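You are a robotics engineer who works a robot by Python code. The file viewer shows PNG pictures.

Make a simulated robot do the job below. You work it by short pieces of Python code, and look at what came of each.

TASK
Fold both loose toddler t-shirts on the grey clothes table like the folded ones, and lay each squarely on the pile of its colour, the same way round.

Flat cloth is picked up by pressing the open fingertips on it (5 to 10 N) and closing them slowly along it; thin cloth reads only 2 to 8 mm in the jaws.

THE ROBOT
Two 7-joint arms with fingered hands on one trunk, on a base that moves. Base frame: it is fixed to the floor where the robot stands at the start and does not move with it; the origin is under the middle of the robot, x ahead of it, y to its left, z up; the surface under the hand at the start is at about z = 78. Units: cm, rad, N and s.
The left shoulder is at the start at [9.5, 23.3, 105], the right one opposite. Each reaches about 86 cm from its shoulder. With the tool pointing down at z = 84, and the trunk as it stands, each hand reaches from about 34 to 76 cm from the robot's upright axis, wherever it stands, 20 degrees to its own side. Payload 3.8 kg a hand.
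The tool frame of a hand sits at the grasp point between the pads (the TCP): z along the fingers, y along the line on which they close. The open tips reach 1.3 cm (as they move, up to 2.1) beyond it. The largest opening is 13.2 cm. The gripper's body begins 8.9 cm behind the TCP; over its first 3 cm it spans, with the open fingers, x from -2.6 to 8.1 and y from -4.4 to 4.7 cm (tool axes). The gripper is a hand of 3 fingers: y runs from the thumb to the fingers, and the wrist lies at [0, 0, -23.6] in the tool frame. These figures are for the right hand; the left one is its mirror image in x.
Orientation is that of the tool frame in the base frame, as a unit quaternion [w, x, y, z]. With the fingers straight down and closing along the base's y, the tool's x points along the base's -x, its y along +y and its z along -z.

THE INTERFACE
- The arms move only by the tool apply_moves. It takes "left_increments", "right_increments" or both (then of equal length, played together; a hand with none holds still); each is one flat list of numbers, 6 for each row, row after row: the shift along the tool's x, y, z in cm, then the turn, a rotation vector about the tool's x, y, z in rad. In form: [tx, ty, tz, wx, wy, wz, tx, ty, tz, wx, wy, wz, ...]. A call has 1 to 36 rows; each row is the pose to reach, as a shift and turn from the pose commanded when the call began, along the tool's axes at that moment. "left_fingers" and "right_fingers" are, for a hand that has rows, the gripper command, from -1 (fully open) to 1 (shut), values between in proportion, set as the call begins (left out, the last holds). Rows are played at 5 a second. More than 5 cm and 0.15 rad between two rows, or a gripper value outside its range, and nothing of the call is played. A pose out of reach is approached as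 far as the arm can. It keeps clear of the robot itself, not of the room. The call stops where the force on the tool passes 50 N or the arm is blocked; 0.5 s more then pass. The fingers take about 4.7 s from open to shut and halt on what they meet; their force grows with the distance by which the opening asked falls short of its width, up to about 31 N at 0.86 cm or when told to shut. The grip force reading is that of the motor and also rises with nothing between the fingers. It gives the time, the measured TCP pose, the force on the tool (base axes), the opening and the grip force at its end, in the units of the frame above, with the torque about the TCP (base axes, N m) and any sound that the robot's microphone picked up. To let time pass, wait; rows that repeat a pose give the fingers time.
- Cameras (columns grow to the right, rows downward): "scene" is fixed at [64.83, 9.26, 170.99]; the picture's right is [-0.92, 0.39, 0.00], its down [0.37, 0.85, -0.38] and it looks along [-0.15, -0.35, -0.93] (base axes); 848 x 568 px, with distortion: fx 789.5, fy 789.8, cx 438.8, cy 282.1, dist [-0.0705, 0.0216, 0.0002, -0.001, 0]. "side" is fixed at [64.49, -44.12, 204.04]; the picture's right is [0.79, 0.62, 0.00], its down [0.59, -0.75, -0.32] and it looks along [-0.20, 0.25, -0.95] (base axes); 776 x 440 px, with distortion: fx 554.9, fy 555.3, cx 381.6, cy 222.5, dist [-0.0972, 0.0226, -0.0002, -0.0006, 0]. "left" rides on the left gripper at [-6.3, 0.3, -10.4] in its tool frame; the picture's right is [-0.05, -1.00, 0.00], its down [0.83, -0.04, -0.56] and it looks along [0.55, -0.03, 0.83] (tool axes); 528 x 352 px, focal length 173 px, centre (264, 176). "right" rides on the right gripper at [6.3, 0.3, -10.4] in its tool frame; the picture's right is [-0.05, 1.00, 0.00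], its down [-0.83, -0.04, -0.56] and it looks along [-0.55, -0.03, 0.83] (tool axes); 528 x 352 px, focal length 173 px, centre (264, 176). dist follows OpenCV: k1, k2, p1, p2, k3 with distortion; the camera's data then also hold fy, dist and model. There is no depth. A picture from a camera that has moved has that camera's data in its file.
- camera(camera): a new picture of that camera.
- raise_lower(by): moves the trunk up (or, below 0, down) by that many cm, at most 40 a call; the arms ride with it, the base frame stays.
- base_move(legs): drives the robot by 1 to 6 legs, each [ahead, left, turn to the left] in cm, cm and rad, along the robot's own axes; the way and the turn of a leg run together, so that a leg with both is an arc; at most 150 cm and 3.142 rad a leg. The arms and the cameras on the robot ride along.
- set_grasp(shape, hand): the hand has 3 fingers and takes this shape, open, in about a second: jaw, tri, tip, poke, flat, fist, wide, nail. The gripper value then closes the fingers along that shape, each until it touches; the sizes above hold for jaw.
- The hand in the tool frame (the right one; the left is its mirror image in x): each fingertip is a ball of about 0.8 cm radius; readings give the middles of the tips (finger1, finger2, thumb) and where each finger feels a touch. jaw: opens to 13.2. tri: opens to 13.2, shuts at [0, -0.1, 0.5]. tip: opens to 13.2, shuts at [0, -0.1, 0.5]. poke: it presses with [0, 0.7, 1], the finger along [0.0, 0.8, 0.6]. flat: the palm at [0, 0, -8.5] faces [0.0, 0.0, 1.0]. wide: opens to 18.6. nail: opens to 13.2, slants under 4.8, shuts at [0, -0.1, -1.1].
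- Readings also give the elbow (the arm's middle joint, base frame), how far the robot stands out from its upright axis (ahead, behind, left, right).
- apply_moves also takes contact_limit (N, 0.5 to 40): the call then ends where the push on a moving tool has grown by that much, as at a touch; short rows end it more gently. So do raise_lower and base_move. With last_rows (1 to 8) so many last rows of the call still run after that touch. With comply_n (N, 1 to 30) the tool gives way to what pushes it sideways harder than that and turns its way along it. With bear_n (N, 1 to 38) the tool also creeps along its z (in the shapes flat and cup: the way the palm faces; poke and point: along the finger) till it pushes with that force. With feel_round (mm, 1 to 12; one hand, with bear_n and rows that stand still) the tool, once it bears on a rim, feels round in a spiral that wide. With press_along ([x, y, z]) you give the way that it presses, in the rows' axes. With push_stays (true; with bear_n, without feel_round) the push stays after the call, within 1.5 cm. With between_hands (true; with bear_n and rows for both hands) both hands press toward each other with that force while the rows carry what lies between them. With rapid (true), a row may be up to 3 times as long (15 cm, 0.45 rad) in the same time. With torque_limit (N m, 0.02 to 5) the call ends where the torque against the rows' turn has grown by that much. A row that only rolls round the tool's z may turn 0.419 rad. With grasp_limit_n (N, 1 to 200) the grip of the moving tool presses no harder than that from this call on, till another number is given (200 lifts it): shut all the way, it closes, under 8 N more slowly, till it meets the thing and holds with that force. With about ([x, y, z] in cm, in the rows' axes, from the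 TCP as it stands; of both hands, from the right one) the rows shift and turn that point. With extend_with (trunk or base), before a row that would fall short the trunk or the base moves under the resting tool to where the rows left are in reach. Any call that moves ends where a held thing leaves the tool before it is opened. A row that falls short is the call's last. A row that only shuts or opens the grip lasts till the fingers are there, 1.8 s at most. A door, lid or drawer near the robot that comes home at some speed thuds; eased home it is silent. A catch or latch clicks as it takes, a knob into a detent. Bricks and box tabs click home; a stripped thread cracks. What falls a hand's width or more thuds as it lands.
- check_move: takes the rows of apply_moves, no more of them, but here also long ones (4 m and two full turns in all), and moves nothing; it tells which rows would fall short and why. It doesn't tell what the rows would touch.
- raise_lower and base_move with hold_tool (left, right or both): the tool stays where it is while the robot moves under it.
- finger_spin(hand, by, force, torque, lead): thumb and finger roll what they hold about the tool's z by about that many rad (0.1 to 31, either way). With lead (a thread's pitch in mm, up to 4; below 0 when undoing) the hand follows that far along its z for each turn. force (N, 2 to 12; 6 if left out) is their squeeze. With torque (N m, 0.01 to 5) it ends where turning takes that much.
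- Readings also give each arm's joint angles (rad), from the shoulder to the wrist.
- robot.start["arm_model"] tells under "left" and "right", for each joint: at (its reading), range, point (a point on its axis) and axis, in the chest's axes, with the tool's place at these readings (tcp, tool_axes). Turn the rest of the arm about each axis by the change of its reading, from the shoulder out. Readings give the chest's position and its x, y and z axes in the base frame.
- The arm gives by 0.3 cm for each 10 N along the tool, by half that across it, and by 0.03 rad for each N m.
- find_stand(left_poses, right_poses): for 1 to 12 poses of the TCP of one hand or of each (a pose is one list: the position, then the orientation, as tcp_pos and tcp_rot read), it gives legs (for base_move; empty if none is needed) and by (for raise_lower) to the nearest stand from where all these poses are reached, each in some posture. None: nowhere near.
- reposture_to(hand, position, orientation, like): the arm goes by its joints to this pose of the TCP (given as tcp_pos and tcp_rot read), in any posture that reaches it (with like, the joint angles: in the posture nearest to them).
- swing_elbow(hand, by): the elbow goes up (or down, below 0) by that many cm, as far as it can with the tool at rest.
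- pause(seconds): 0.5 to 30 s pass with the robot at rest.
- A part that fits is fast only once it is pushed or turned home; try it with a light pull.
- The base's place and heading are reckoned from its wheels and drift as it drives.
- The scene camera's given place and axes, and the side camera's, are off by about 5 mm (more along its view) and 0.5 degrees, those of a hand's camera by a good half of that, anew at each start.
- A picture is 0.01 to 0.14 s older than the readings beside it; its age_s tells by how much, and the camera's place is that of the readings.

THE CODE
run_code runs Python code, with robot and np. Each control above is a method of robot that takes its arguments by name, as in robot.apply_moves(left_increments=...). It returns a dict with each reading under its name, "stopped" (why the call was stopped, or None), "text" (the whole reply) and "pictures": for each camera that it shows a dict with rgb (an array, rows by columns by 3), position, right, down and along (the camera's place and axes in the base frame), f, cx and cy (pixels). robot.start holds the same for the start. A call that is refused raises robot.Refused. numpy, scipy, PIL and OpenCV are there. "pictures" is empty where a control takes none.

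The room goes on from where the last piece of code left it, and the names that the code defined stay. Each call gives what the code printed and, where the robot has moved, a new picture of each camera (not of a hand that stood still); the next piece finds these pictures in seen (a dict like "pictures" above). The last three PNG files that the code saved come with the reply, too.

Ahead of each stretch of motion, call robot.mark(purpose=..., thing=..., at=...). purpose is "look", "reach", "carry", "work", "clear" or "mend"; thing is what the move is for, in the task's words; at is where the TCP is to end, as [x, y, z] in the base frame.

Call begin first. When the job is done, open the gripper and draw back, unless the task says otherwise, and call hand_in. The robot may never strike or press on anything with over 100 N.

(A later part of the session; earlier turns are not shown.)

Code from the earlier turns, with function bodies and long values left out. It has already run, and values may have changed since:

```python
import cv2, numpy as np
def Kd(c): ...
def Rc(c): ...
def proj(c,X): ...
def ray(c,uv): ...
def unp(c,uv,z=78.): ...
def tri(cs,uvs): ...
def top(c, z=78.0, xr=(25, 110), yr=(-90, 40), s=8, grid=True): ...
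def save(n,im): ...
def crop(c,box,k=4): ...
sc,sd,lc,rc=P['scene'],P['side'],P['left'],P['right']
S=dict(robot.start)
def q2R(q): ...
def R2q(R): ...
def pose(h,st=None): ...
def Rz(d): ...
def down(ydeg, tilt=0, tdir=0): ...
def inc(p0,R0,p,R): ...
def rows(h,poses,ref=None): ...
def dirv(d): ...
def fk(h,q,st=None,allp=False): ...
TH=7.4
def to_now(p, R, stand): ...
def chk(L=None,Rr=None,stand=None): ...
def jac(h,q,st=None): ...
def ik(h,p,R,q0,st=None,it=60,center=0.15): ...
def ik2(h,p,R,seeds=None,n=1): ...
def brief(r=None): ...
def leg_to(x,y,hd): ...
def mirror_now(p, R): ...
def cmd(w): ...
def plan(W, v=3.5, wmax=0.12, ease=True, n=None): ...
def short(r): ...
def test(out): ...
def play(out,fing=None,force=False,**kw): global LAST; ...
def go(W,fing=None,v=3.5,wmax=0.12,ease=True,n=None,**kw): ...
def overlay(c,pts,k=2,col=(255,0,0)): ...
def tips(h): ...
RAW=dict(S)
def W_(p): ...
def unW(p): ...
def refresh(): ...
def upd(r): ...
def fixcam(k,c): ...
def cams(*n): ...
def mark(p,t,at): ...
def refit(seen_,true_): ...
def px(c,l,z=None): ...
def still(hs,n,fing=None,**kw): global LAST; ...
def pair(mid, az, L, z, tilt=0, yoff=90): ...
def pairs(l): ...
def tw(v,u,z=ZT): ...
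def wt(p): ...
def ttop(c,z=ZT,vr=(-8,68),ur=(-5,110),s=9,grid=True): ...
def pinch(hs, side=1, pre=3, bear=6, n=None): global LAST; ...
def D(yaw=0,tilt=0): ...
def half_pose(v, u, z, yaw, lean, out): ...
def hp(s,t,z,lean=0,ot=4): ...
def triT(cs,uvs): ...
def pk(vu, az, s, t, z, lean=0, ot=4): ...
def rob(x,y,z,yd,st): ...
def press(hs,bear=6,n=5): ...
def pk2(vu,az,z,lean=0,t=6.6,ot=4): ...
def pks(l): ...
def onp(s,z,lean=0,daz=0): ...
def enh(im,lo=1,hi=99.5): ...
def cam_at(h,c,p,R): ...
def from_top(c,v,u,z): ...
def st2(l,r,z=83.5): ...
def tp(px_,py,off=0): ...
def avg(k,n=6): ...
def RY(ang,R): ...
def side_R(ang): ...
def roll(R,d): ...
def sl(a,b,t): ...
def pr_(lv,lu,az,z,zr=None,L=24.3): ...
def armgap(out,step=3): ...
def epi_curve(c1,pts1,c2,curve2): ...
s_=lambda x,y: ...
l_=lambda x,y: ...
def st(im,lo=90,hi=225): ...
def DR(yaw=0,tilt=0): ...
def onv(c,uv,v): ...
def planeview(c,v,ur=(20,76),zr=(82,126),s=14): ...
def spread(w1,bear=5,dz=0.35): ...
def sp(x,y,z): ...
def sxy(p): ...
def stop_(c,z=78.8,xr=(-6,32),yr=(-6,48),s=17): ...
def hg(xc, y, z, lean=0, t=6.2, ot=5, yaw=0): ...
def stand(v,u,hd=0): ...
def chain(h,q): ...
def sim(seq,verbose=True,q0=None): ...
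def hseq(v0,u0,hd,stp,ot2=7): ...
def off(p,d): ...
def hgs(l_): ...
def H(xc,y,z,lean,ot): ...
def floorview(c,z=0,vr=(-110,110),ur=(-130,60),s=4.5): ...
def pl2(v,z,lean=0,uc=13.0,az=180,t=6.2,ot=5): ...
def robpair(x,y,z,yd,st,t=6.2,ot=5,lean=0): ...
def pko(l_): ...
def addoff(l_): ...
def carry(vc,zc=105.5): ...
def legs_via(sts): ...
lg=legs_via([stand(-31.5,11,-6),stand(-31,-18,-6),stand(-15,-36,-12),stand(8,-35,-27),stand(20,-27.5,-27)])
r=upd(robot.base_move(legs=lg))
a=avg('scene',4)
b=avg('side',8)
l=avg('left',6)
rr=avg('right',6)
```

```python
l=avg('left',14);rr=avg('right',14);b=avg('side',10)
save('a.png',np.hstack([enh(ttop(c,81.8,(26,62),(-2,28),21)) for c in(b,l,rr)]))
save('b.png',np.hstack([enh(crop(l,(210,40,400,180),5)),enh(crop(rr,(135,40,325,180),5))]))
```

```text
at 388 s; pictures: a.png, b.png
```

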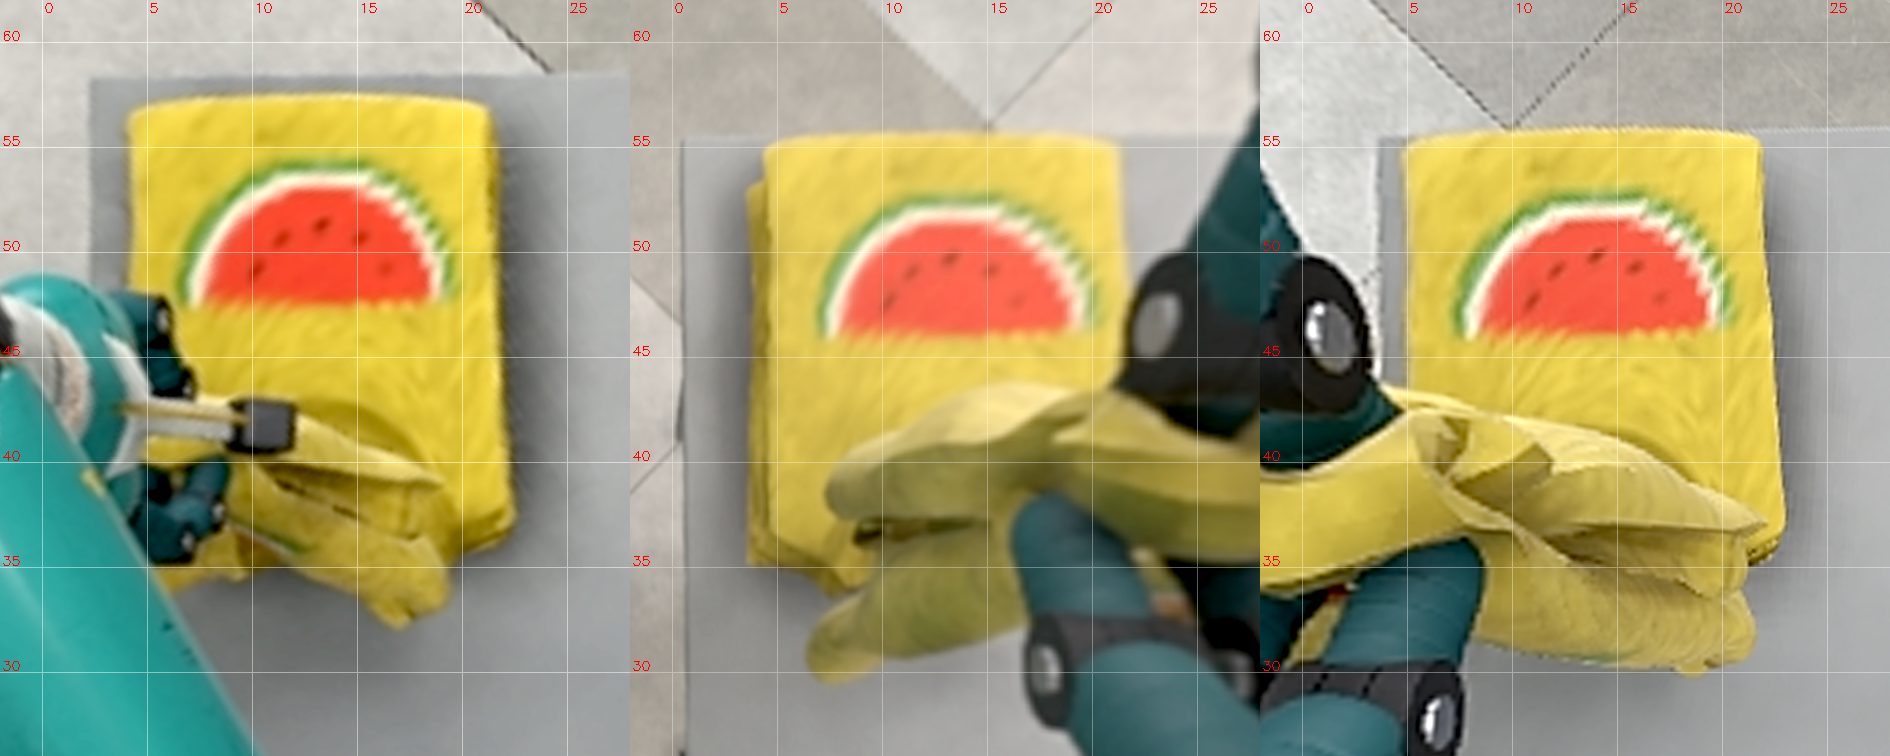

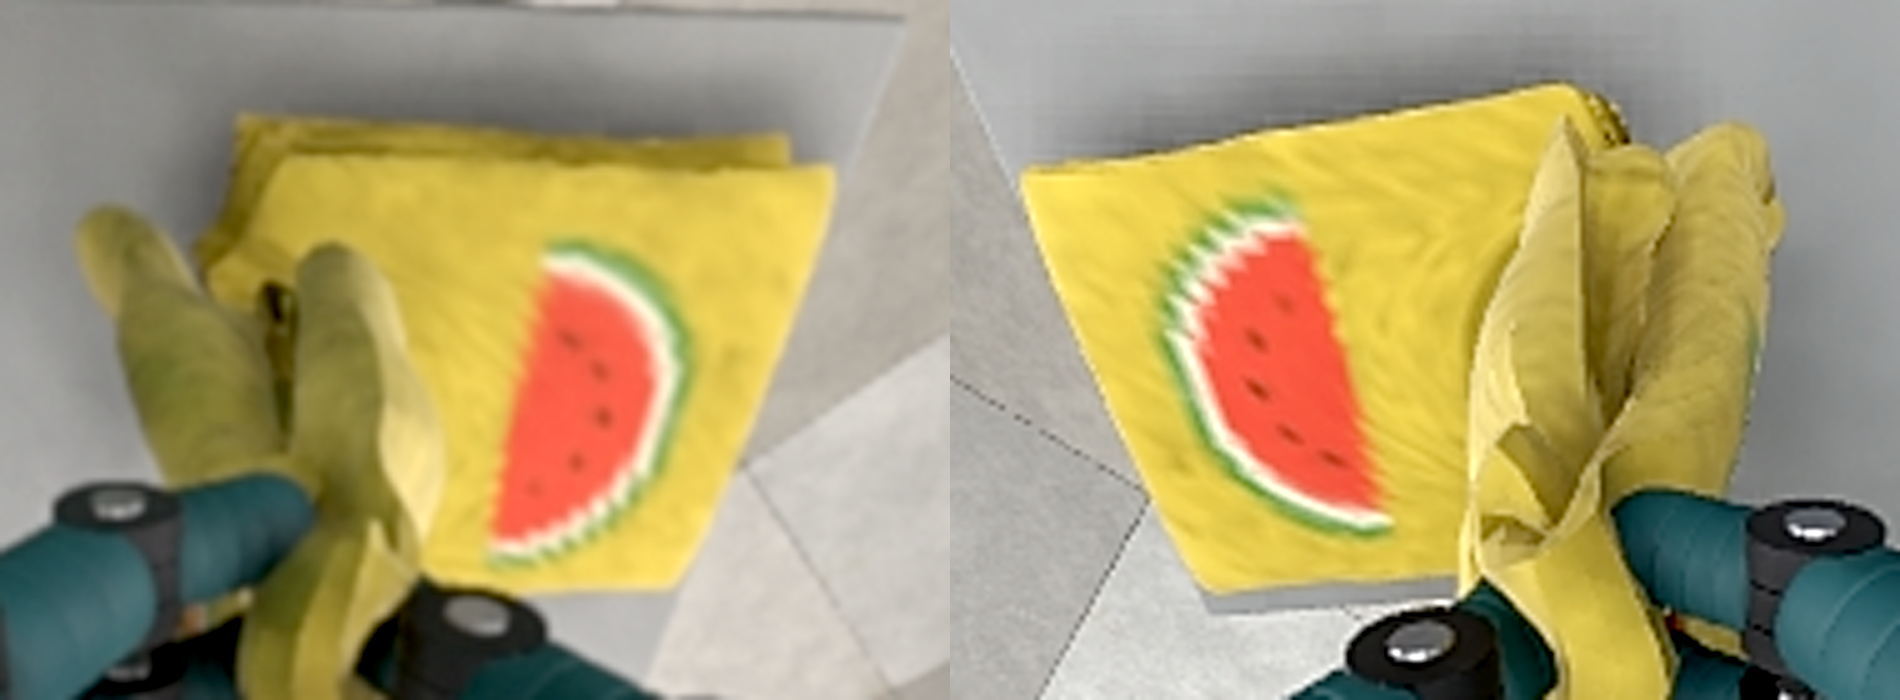

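```python
refit([tw(49.75,13.6,0),tw(-2.05,1.55,0),tw(57.65,0.9,0)],[tw(51.3,13.25,0),tw(-0.4,0.5,0),tw(59.4,0.3,0)])
l=avg('left',6);rr=avg('right',6)
print(wt(pose('left')[0]),wt(pose('right')[0]))
def rp(c,v,u,z=81.8): return proj(c,tw(v,u,z))
print('hem R',triT([b,rr],[rp(b,39,19.0),(135+(1565-950)/5,40+120/5)]),'neck R',triT([b,rr],[rp(b,33.7,19.4),(135+(1745-950)/5,40+123/5)]))
def lay(l_,uc=12.8,az=181.3,t=6.1,ot=6):
    ps=[pl2(*x,uc=uc,az=az,t=t,ot=ot) for x in l_];return {'left':[p[0] for p in ps],'right':[p[1] for p in ps]}
path=[(34.8,103.3,0),(35.2,99.5,3),(38.8,95.3,8),(45.5,89.6,16),(50.5,86.6,22)]
out=plan(lay(path),v=2.2);print(test(out),len(out['left']),np.round(armgap(out),1))
full=plan(lay(path+[(52.9,85.3,25),(56,85.1,14),(59.5,85.1,3),(59.3,90,0)]),v=2.2);print(test(full),np.round(armgap(full),1))
```

```text
resid [[-0.    0.17]
 [ 0.04 -0.01]
 [-0.04 -0.16]]
COR [np.float64(0.8116564130639353), array([0.85, 0.4 , 0.  ])]
[ 38.09   6.19 105.19] [ 38.    18.11 105.29]
hem R (array([38.15, 22.33, 90.21]), array([0.14, 0.14])) neck R (array([33.38, 21.45, 86.93]), array([0.09, 0.09]))
{} 15 [14.  14.1 14.1 14.  14.  13.9]
{} [14.  14.1 14.1 14.  14.  14.  14.1 14.1 14.1]
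at 388 s; pictures: scene, side
```

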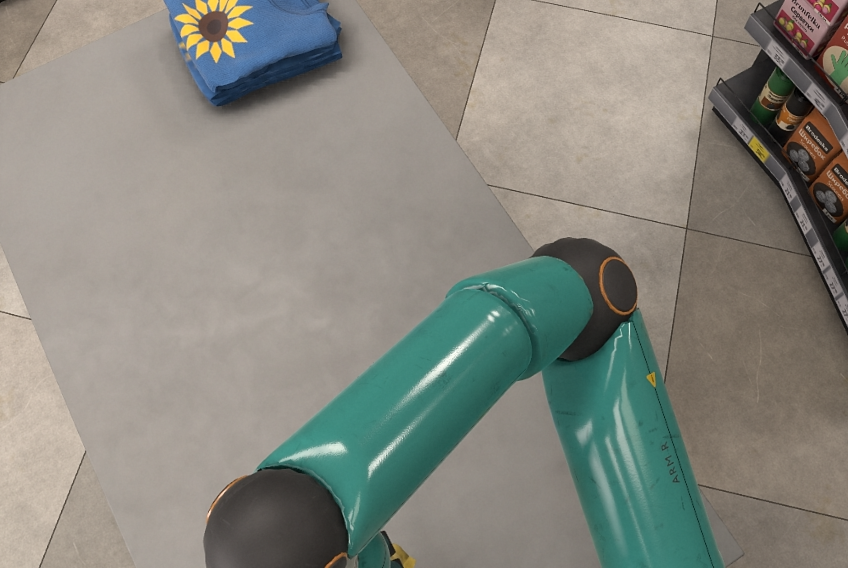

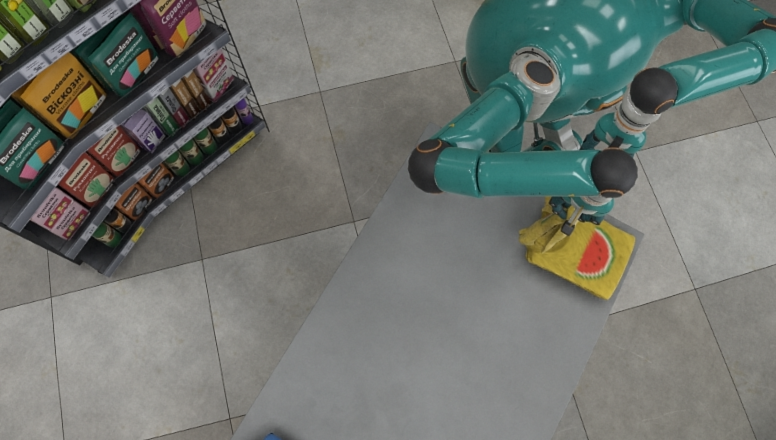

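```python
path=[(36.6,102.6,0),(36.7,99.8,3),(38.6,96.9,7),(45.3,90.3,16),(51.8,86.0,23)]
out=plan(lay(path,uc=12.55,az=180.6),v=2.0);print(test(out),len(out['left']),np.round(armgap(out),1))
r=play(out);brief(r)
b=avg('side',8);l=avg('left',8);rr=avg('right',8)
save('a.png',np.hstack([enh(ttop(c,83,(26,62),(-2,28),21)) for c in(b,l,rr)]))
save('b.png',np.vstack([enh(cv2.resize(c['rgb'],None,fx=2.5,fy=2.5,interpolation=cv2.INTER_CUBIC)) for c in(l,rr)]))
print(wt(pose('left')[0]),wt(pose('right')[0]))
```

```text
{} 16 [14.  14.1 14.1 14.  14.  13.9 13.9]
left [83.56 19.09 86.08] F [0.0, -1.6, 0.1] w 0.22 g 30.7 q [ 2.16  0.43 -1.32  1.38 -1.15  1.36  1.86]
right [85.28  7.14 86.1 ] F [0.2, 0.3, 0.4] w 0.23 g 31.3 q [ 1.95  1.22 -1.29  1.58  1.9  -1.92 -2.82]
base [50.08, 49.19, -0.3638] t 392.1
[51.7   6.52 86.08] [51.86 18.59 86.1 ]
at 395 s; pictures: scene, right, left, side, a.png, b.png
```

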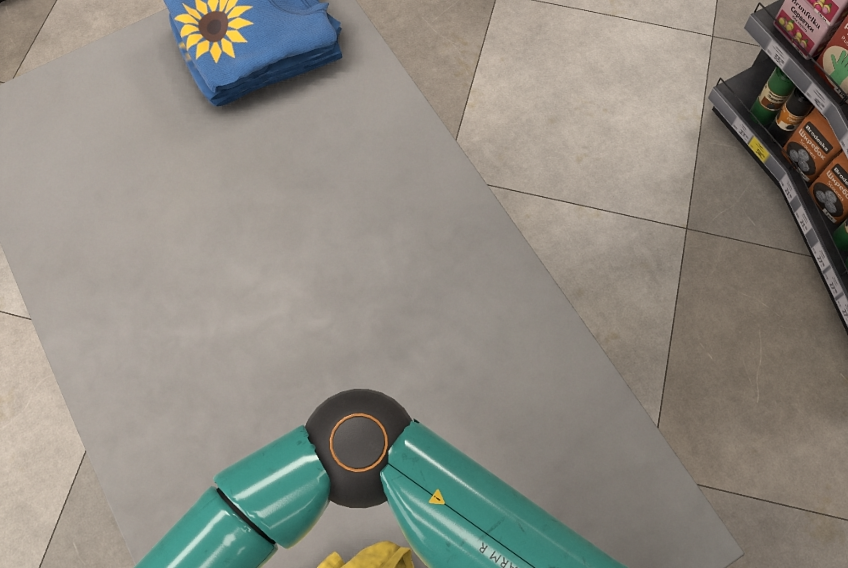

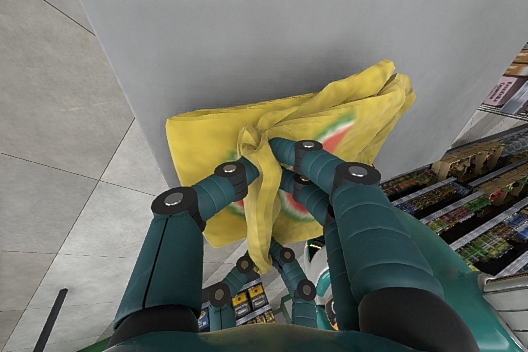

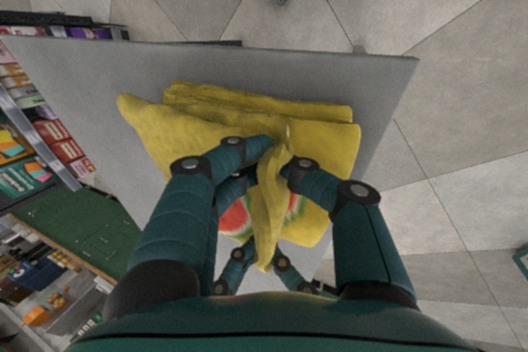

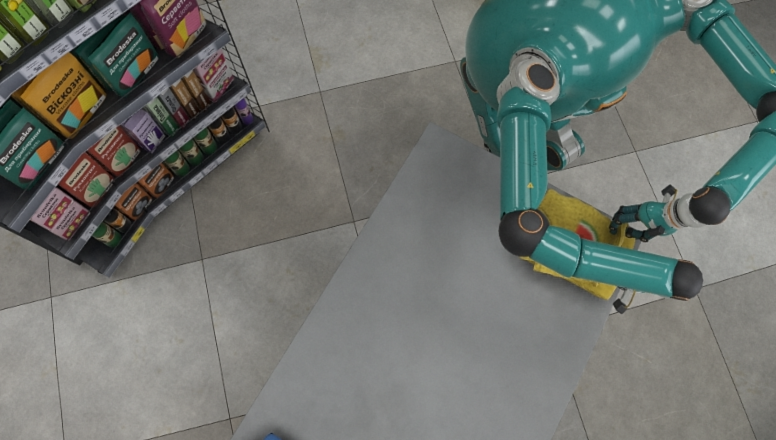

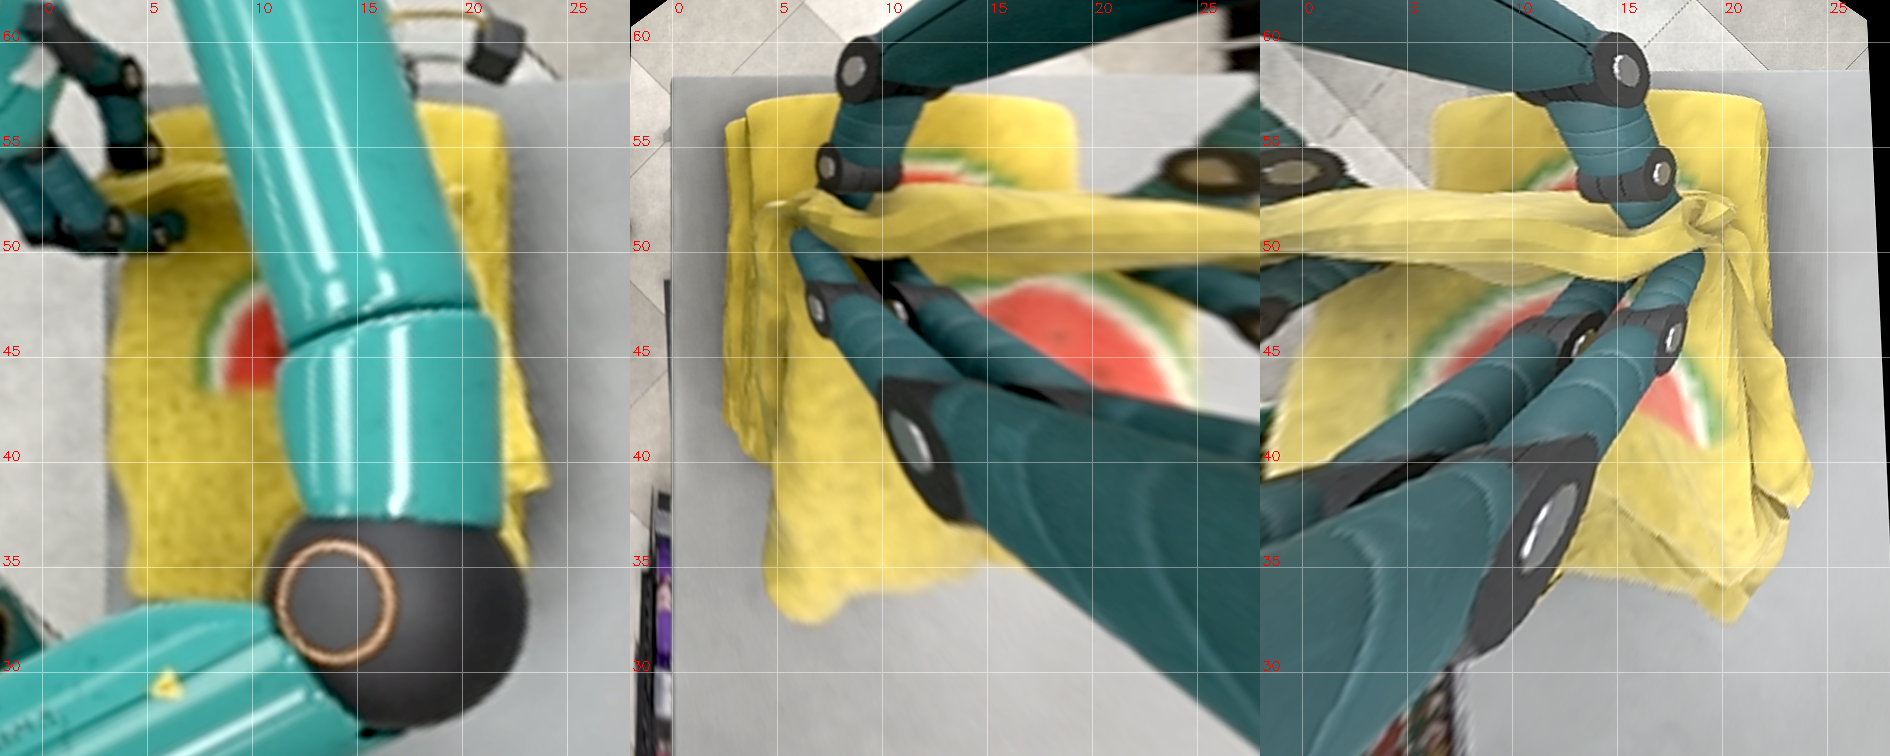

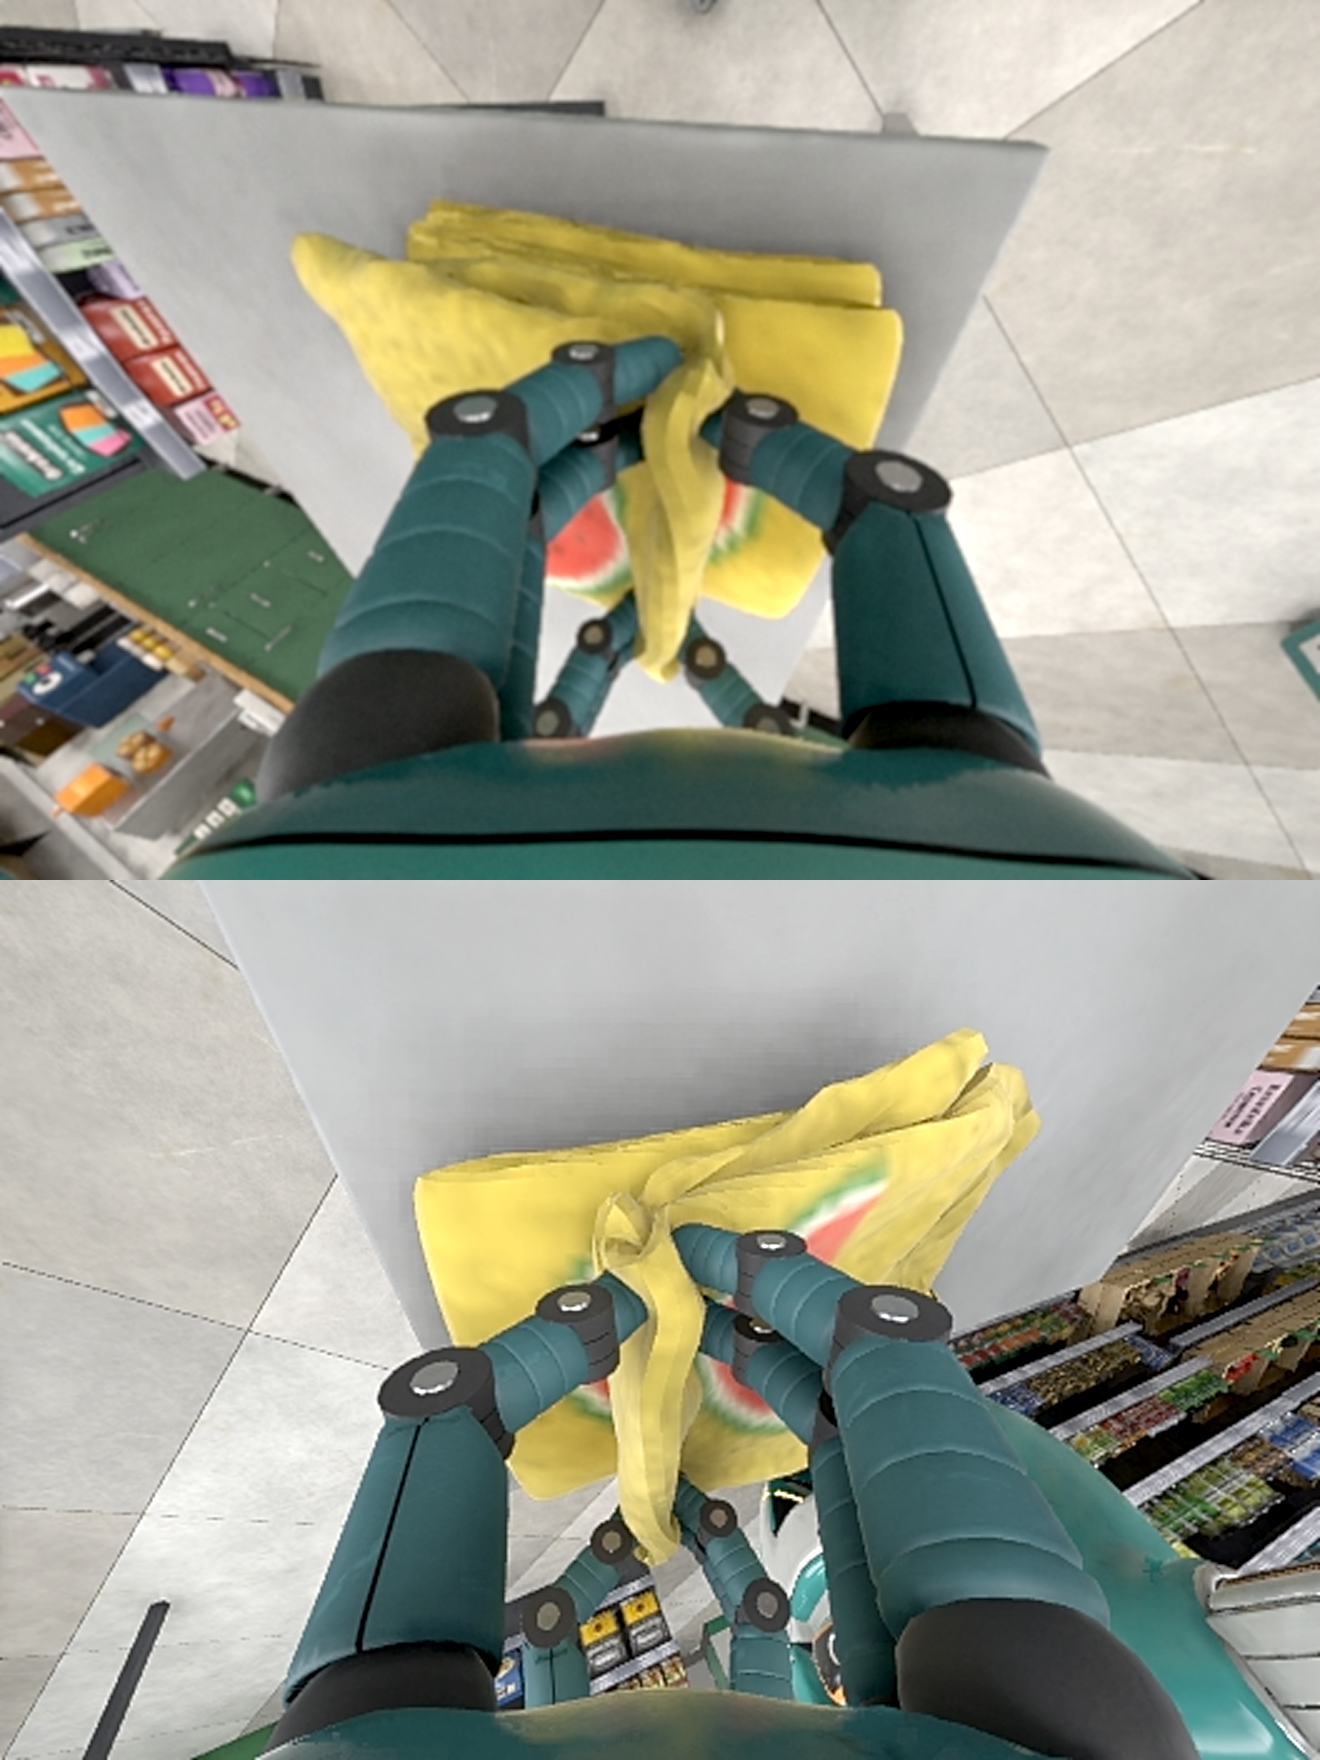

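```python
out=plan(lay([(54.2,85.2,26)],uc=12.55,az=180.6),v=1.2);print(test(out),len(out['left']))
nxt=plan(lay([(54.2,85.2,26),(57,85.1,15),(60.5,85.0,4),(61,86.5,2),(59.5,92,0)],uc=12.55,az=180.6),v=1.4);print(test(nxt),np.round(armgap(nxt),1))
r=play(out);brief(r)
b=avg('side',8);l=avg('left',8);rr=avg('right',8)
save('a.png',np.hstack([enh(ttop(c,83,(26,62),(-2,28),21)) for c in(b,l,rr)]))
print(wt(pose('left')[0]),wt(pose('right')[0]))
```

```text
{} 5
{} [13.8 14.  14.1 14.1 14.1 14.1]
left [85.99 19.52 85.11] F [-0.1, -2.2, 0.5] w 0.22 g 31.3 q [ 2.11  0.45 -1.31  1.29 -1.11  1.38  1.74]
right [87.62  7.44 85.16] F [0.3, 0.4, 0.5] w 0.23 g 30.7 q [ 2.    1.11 -1.39  1.42  1.91 -1.92 -2.89]
base [50.08, 49.2, -0.3638] t 396.6
[54.17  6.41 85.11] [54.23 18.6  85.16]
at 397 s; pictures: scene, right, left, side, a.png
```

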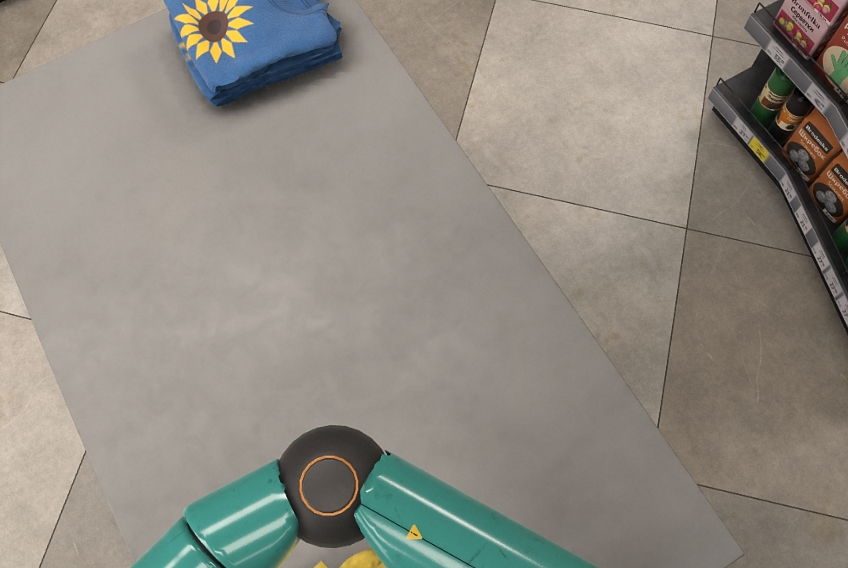

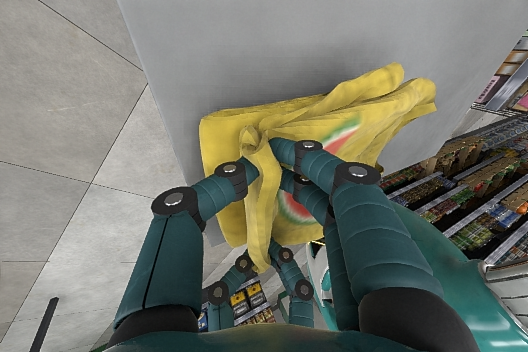

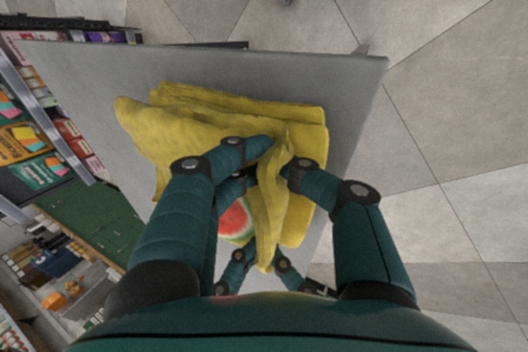

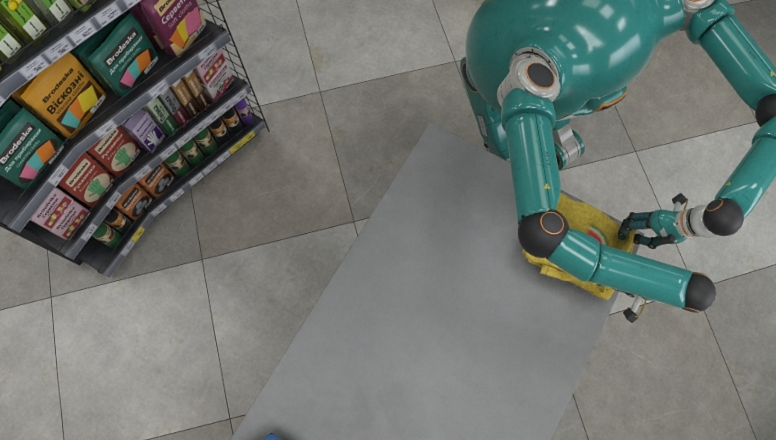

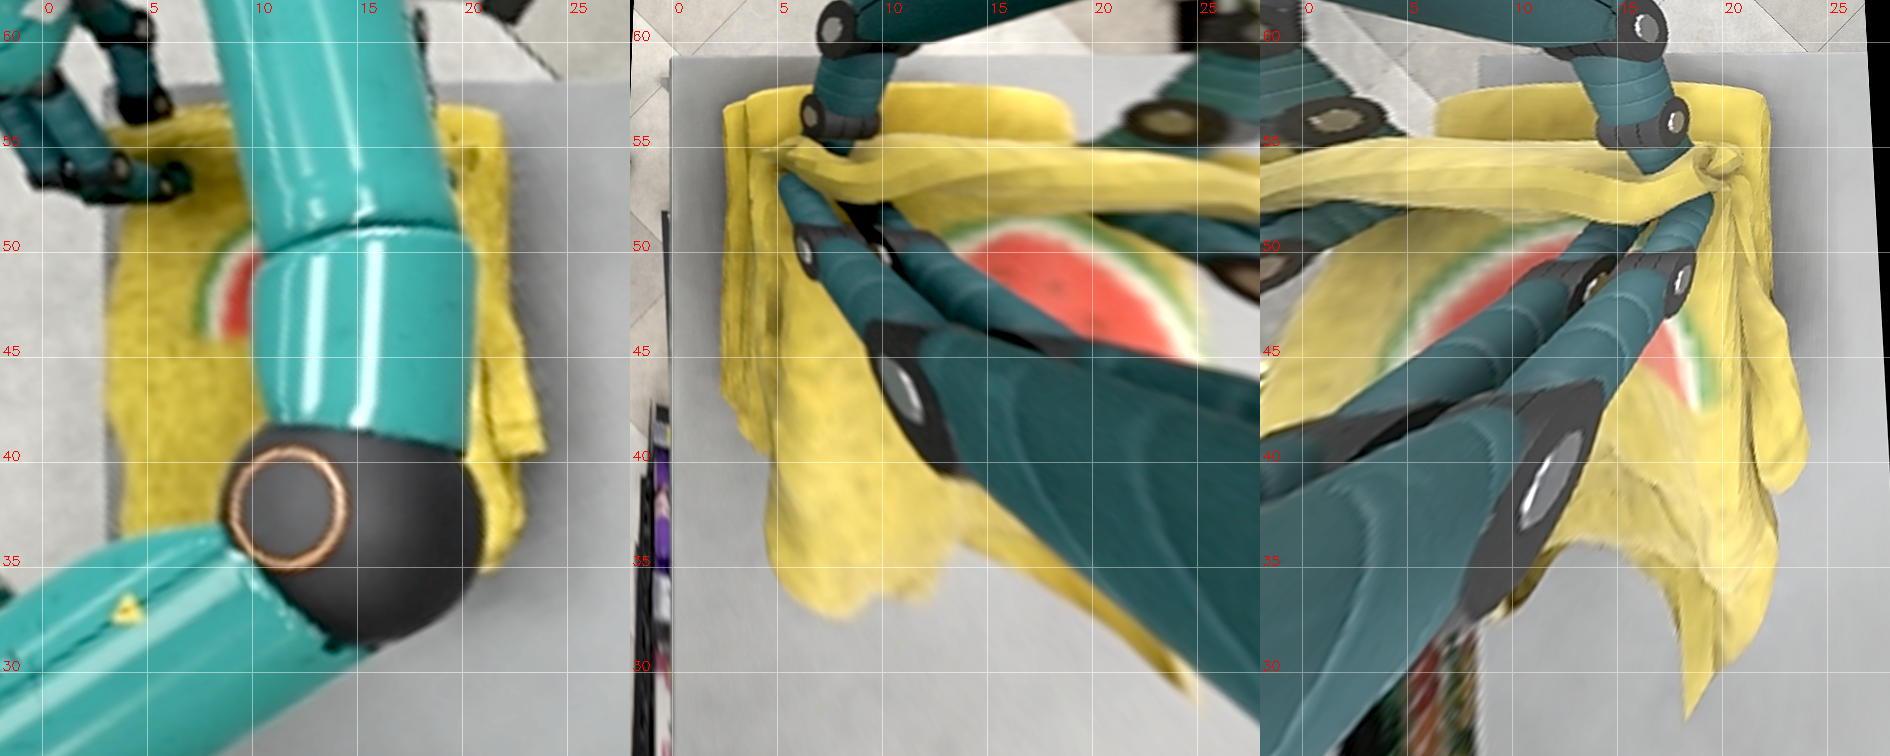

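```python
out=plan(lay([(56.6,85.35,16),(59.4,85.3,5),(59.8,87,3),(59.0,93,0)],uc=12.55,az=180.6),v=1.2,wmax=0.09);print(test(out),len(out['left']))
mark('clear','yellow t-shirt on its pile',tw(59,18.6,93))
r=play(out,{'left':3.8,'right':3.8});brief(r)
b=avg('side',8);l=avg('left',8);rr=avg('right',8)
save('a.png',np.hstack([enh(ttop(c,84,(26,62),(-2,28),21)) for c in(b,l,rr)]))
save('b.png',np.vstack([enh(cv2.resize(c['rgb'],None,fx=2.5,fy=2.5,interpolation=cv2.INTER_CUBIC)) for c in(l,rr)]))
```

```text
{} 13
left [90.73 20.11 93.06] F [0.4, -0.4, -0.1] w 3.89 g 0.1 q [ 2.39  0.47 -1.4   1.36 -1.29  1.5   1.92]
right [92.48  8.01 93.02] F [0.0, -0.3, 0.0] w 3.85 g 0.0 q [ 2.07  1.28 -1.23  1.58  1.87 -1.7  -2.83]
base [50.08, 49.2, -0.3638] t 399.7
at 400 s; pictures: scene, right, left, side, a.png, b.png
```

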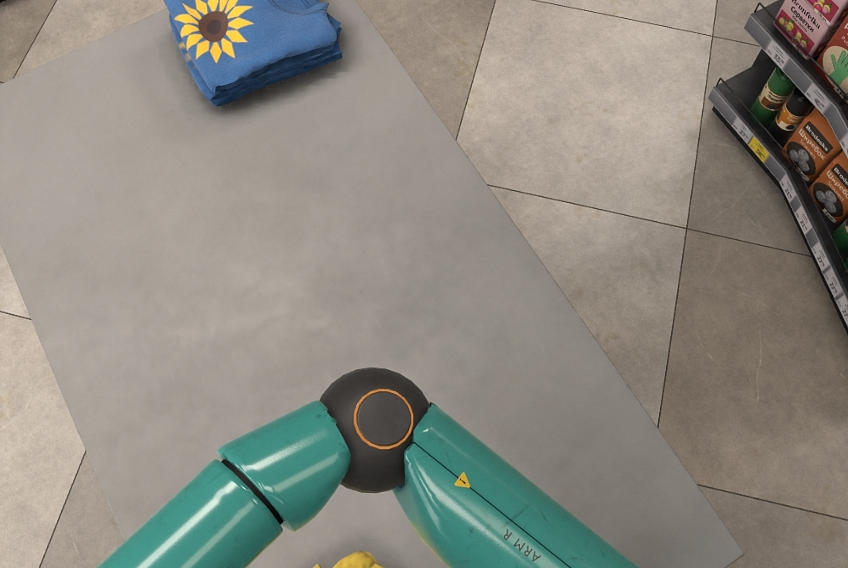

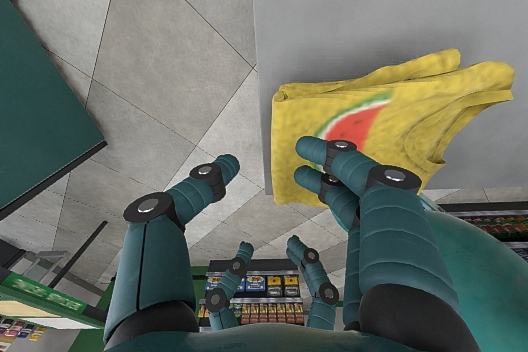

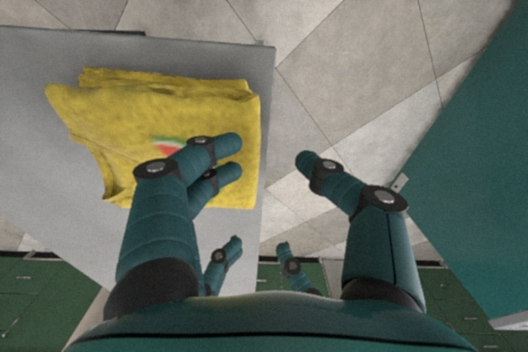

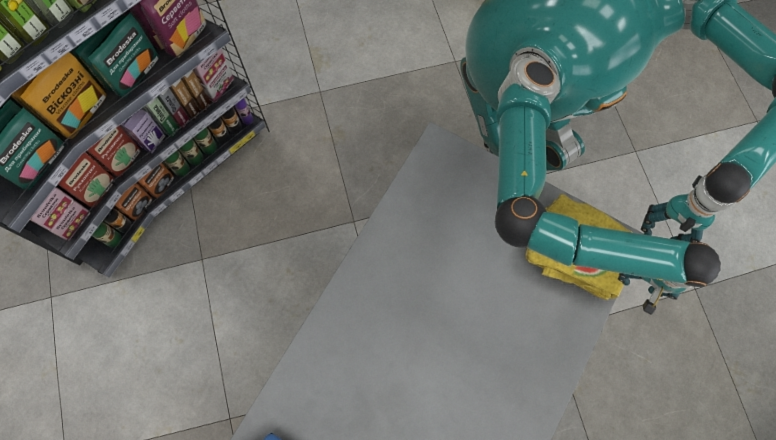

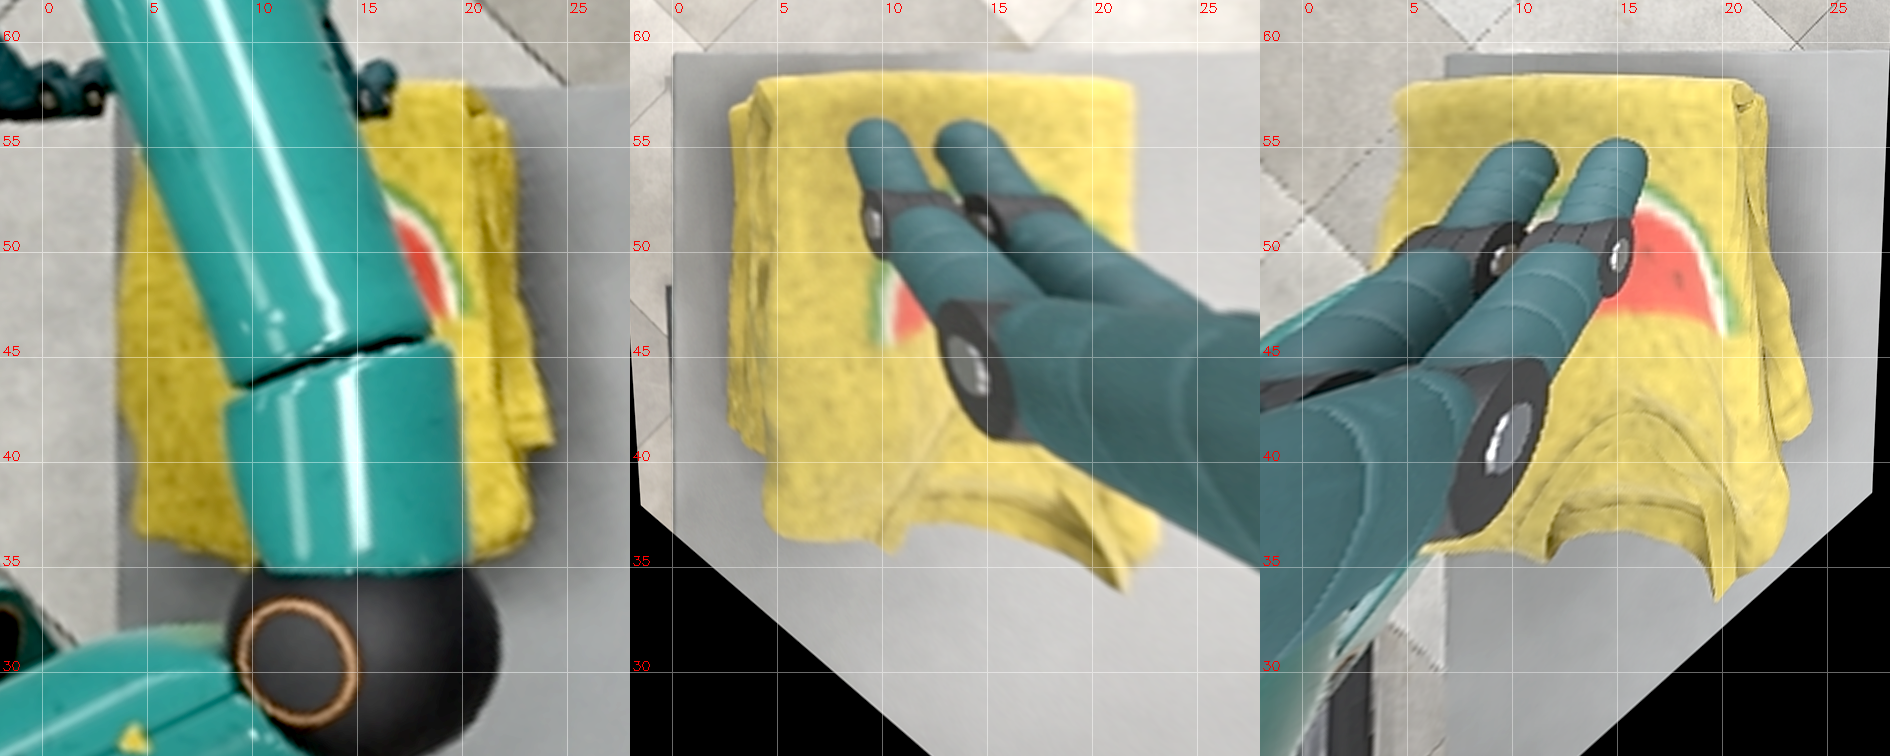

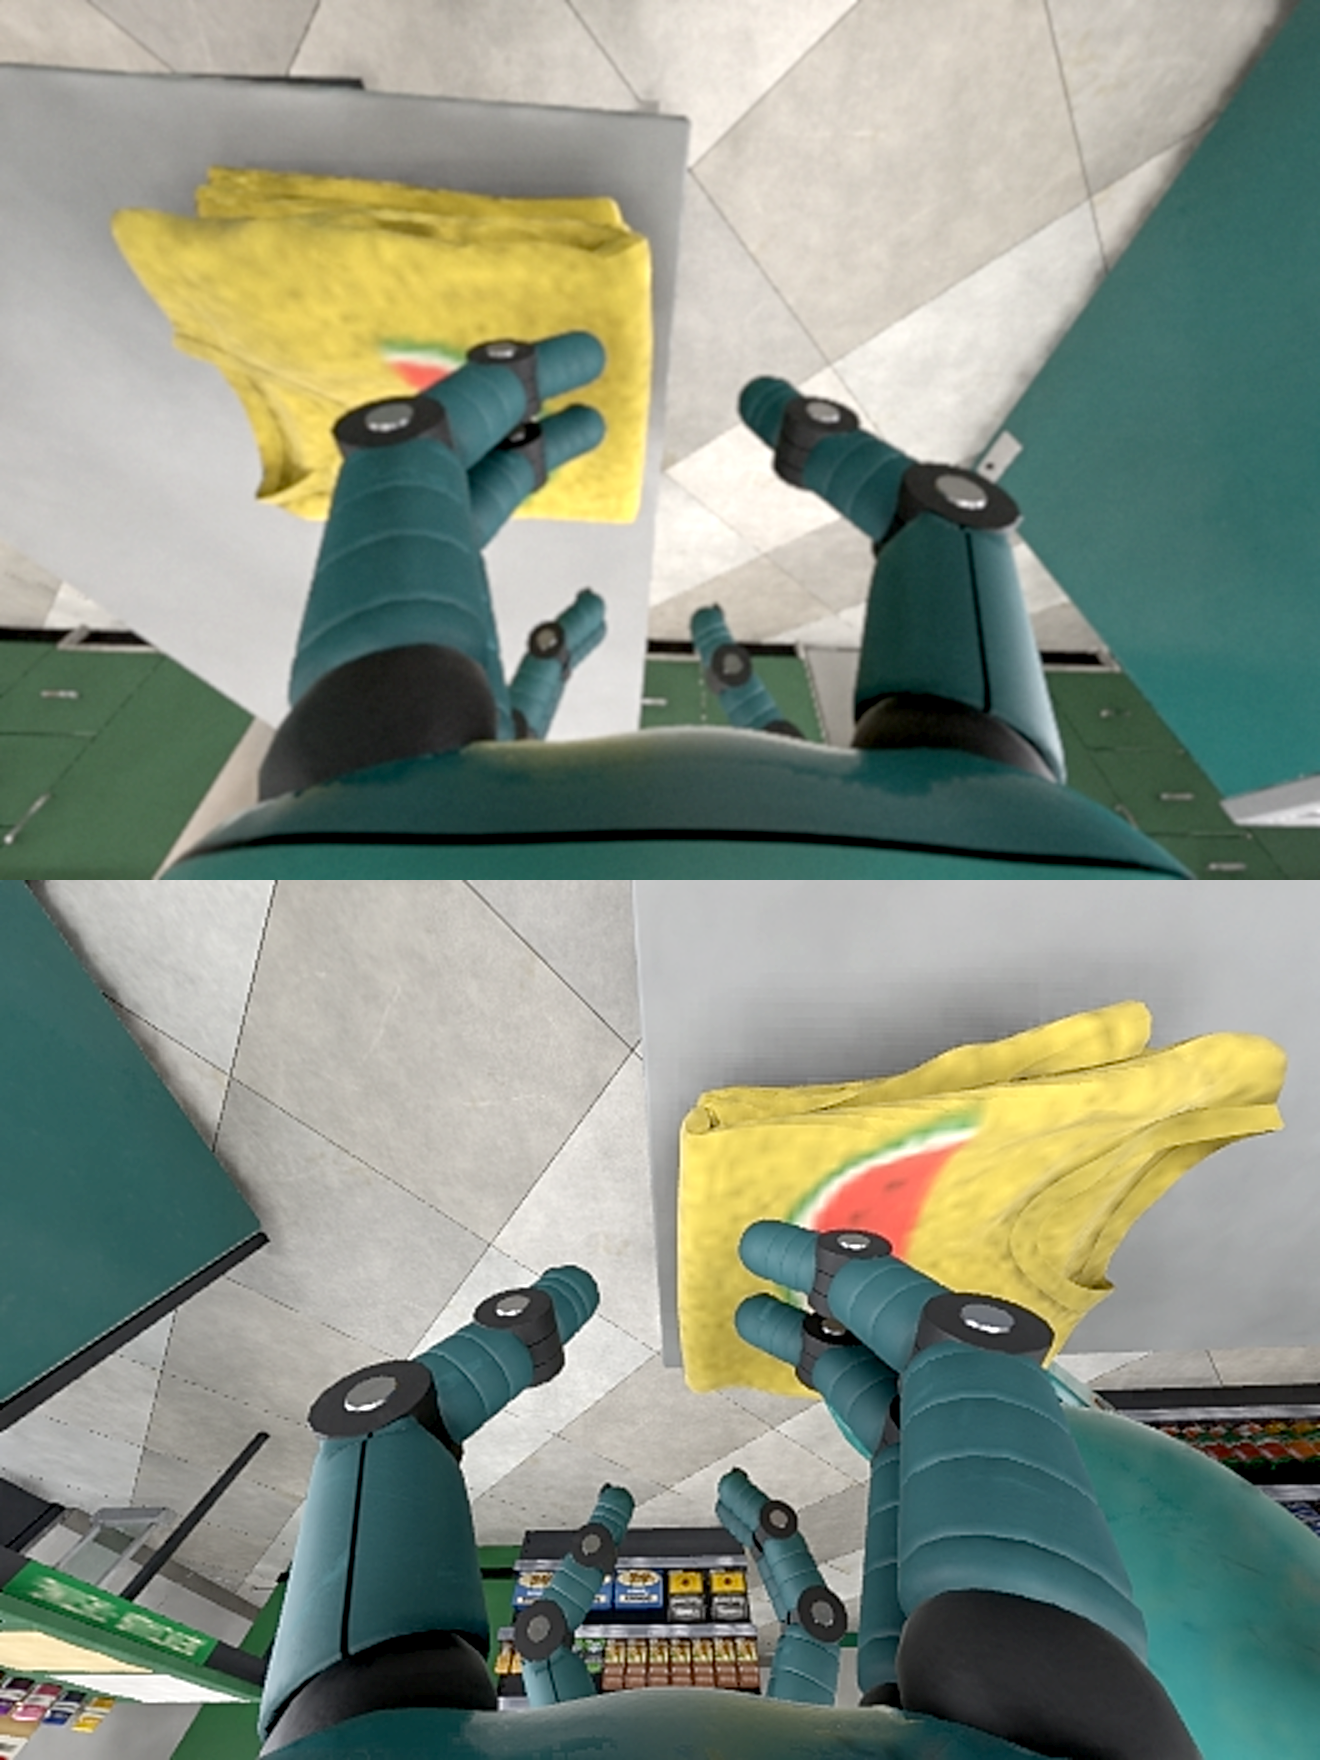

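```python
x0,y0,h0=S['robot x, y, heading'];sN=(x0,y0,np.degrees(h0))
Lf=rob(38,24,100,185,sN);Rf=rob(38,-3,100,190,sN)
pl,Rl=pose('left');pr,Rr_=pose('right')
W={'left':[(pl*0.55+Lf[0]*0.45+[0,0,2],sl(Rl,Lf[1],0.4)),Lf],'right':[(pr*0.65+Rf[0]*0.35+[0,0,2.5],sl(Rr_,Rf[1],0.35)),Rf]}
out=plan(W,v=2.4,n=19);print(test(out),len(out['left']),np.round(armgap(out),1),wt(Lf[0]),wt(Rf[0]))
mark('clear','yellow t-shirt on its pile',Rf[0])
r=play(out,{'left':13.2,'right':13.2});brief(r)
a=avg('scene',8);b=avg('side',10);l=avg('left',8);rr=avg('right',8)
save('a.png',np.hstack([enh(ttop(b,84,(28,64),(-2,30),26)),enh(ttop(sd,81.8,(28,64),(-2,30),26))]))
save('b.png',np.vstack([enh(cv2.resize(c['rgb'],None,fx=2.5,fy=2.5,interpolation=cv2.INTER_CUBIC)) for c in(l,rr)]))
save('c.png',np.hstack([enh(crop(a,(140,0,370,130),4)),enh(crop(sc,(140,0,370,130),4))]))
```

```text
{} 19 [14.5 17.4 20.2 22.7 24.7 26.2 27.  27. ] [ 67.21 -30.81 100.  ] [ 54.43  -7.02 100.  ]
left [ 94.03  58.13 100.03] F [0.4, -0.6, 0.0] w 13.05 g 0.1 q [ 2.27  1.59 -1.15  2.17 -1.03  1.79  1.27]
right [84.35 32.86 99.9 ] F [0.2, -0.2, -0.2] w 13.1 g 0.1 q [ 2.43  0.92 -1.23  1.96  2.06 -1.68 -1.69]
base [50.08, 49.2, -0.3638] t 403.9
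at 404 s; pictures: scene, right, left, side, a.png, b.png, c.png
```

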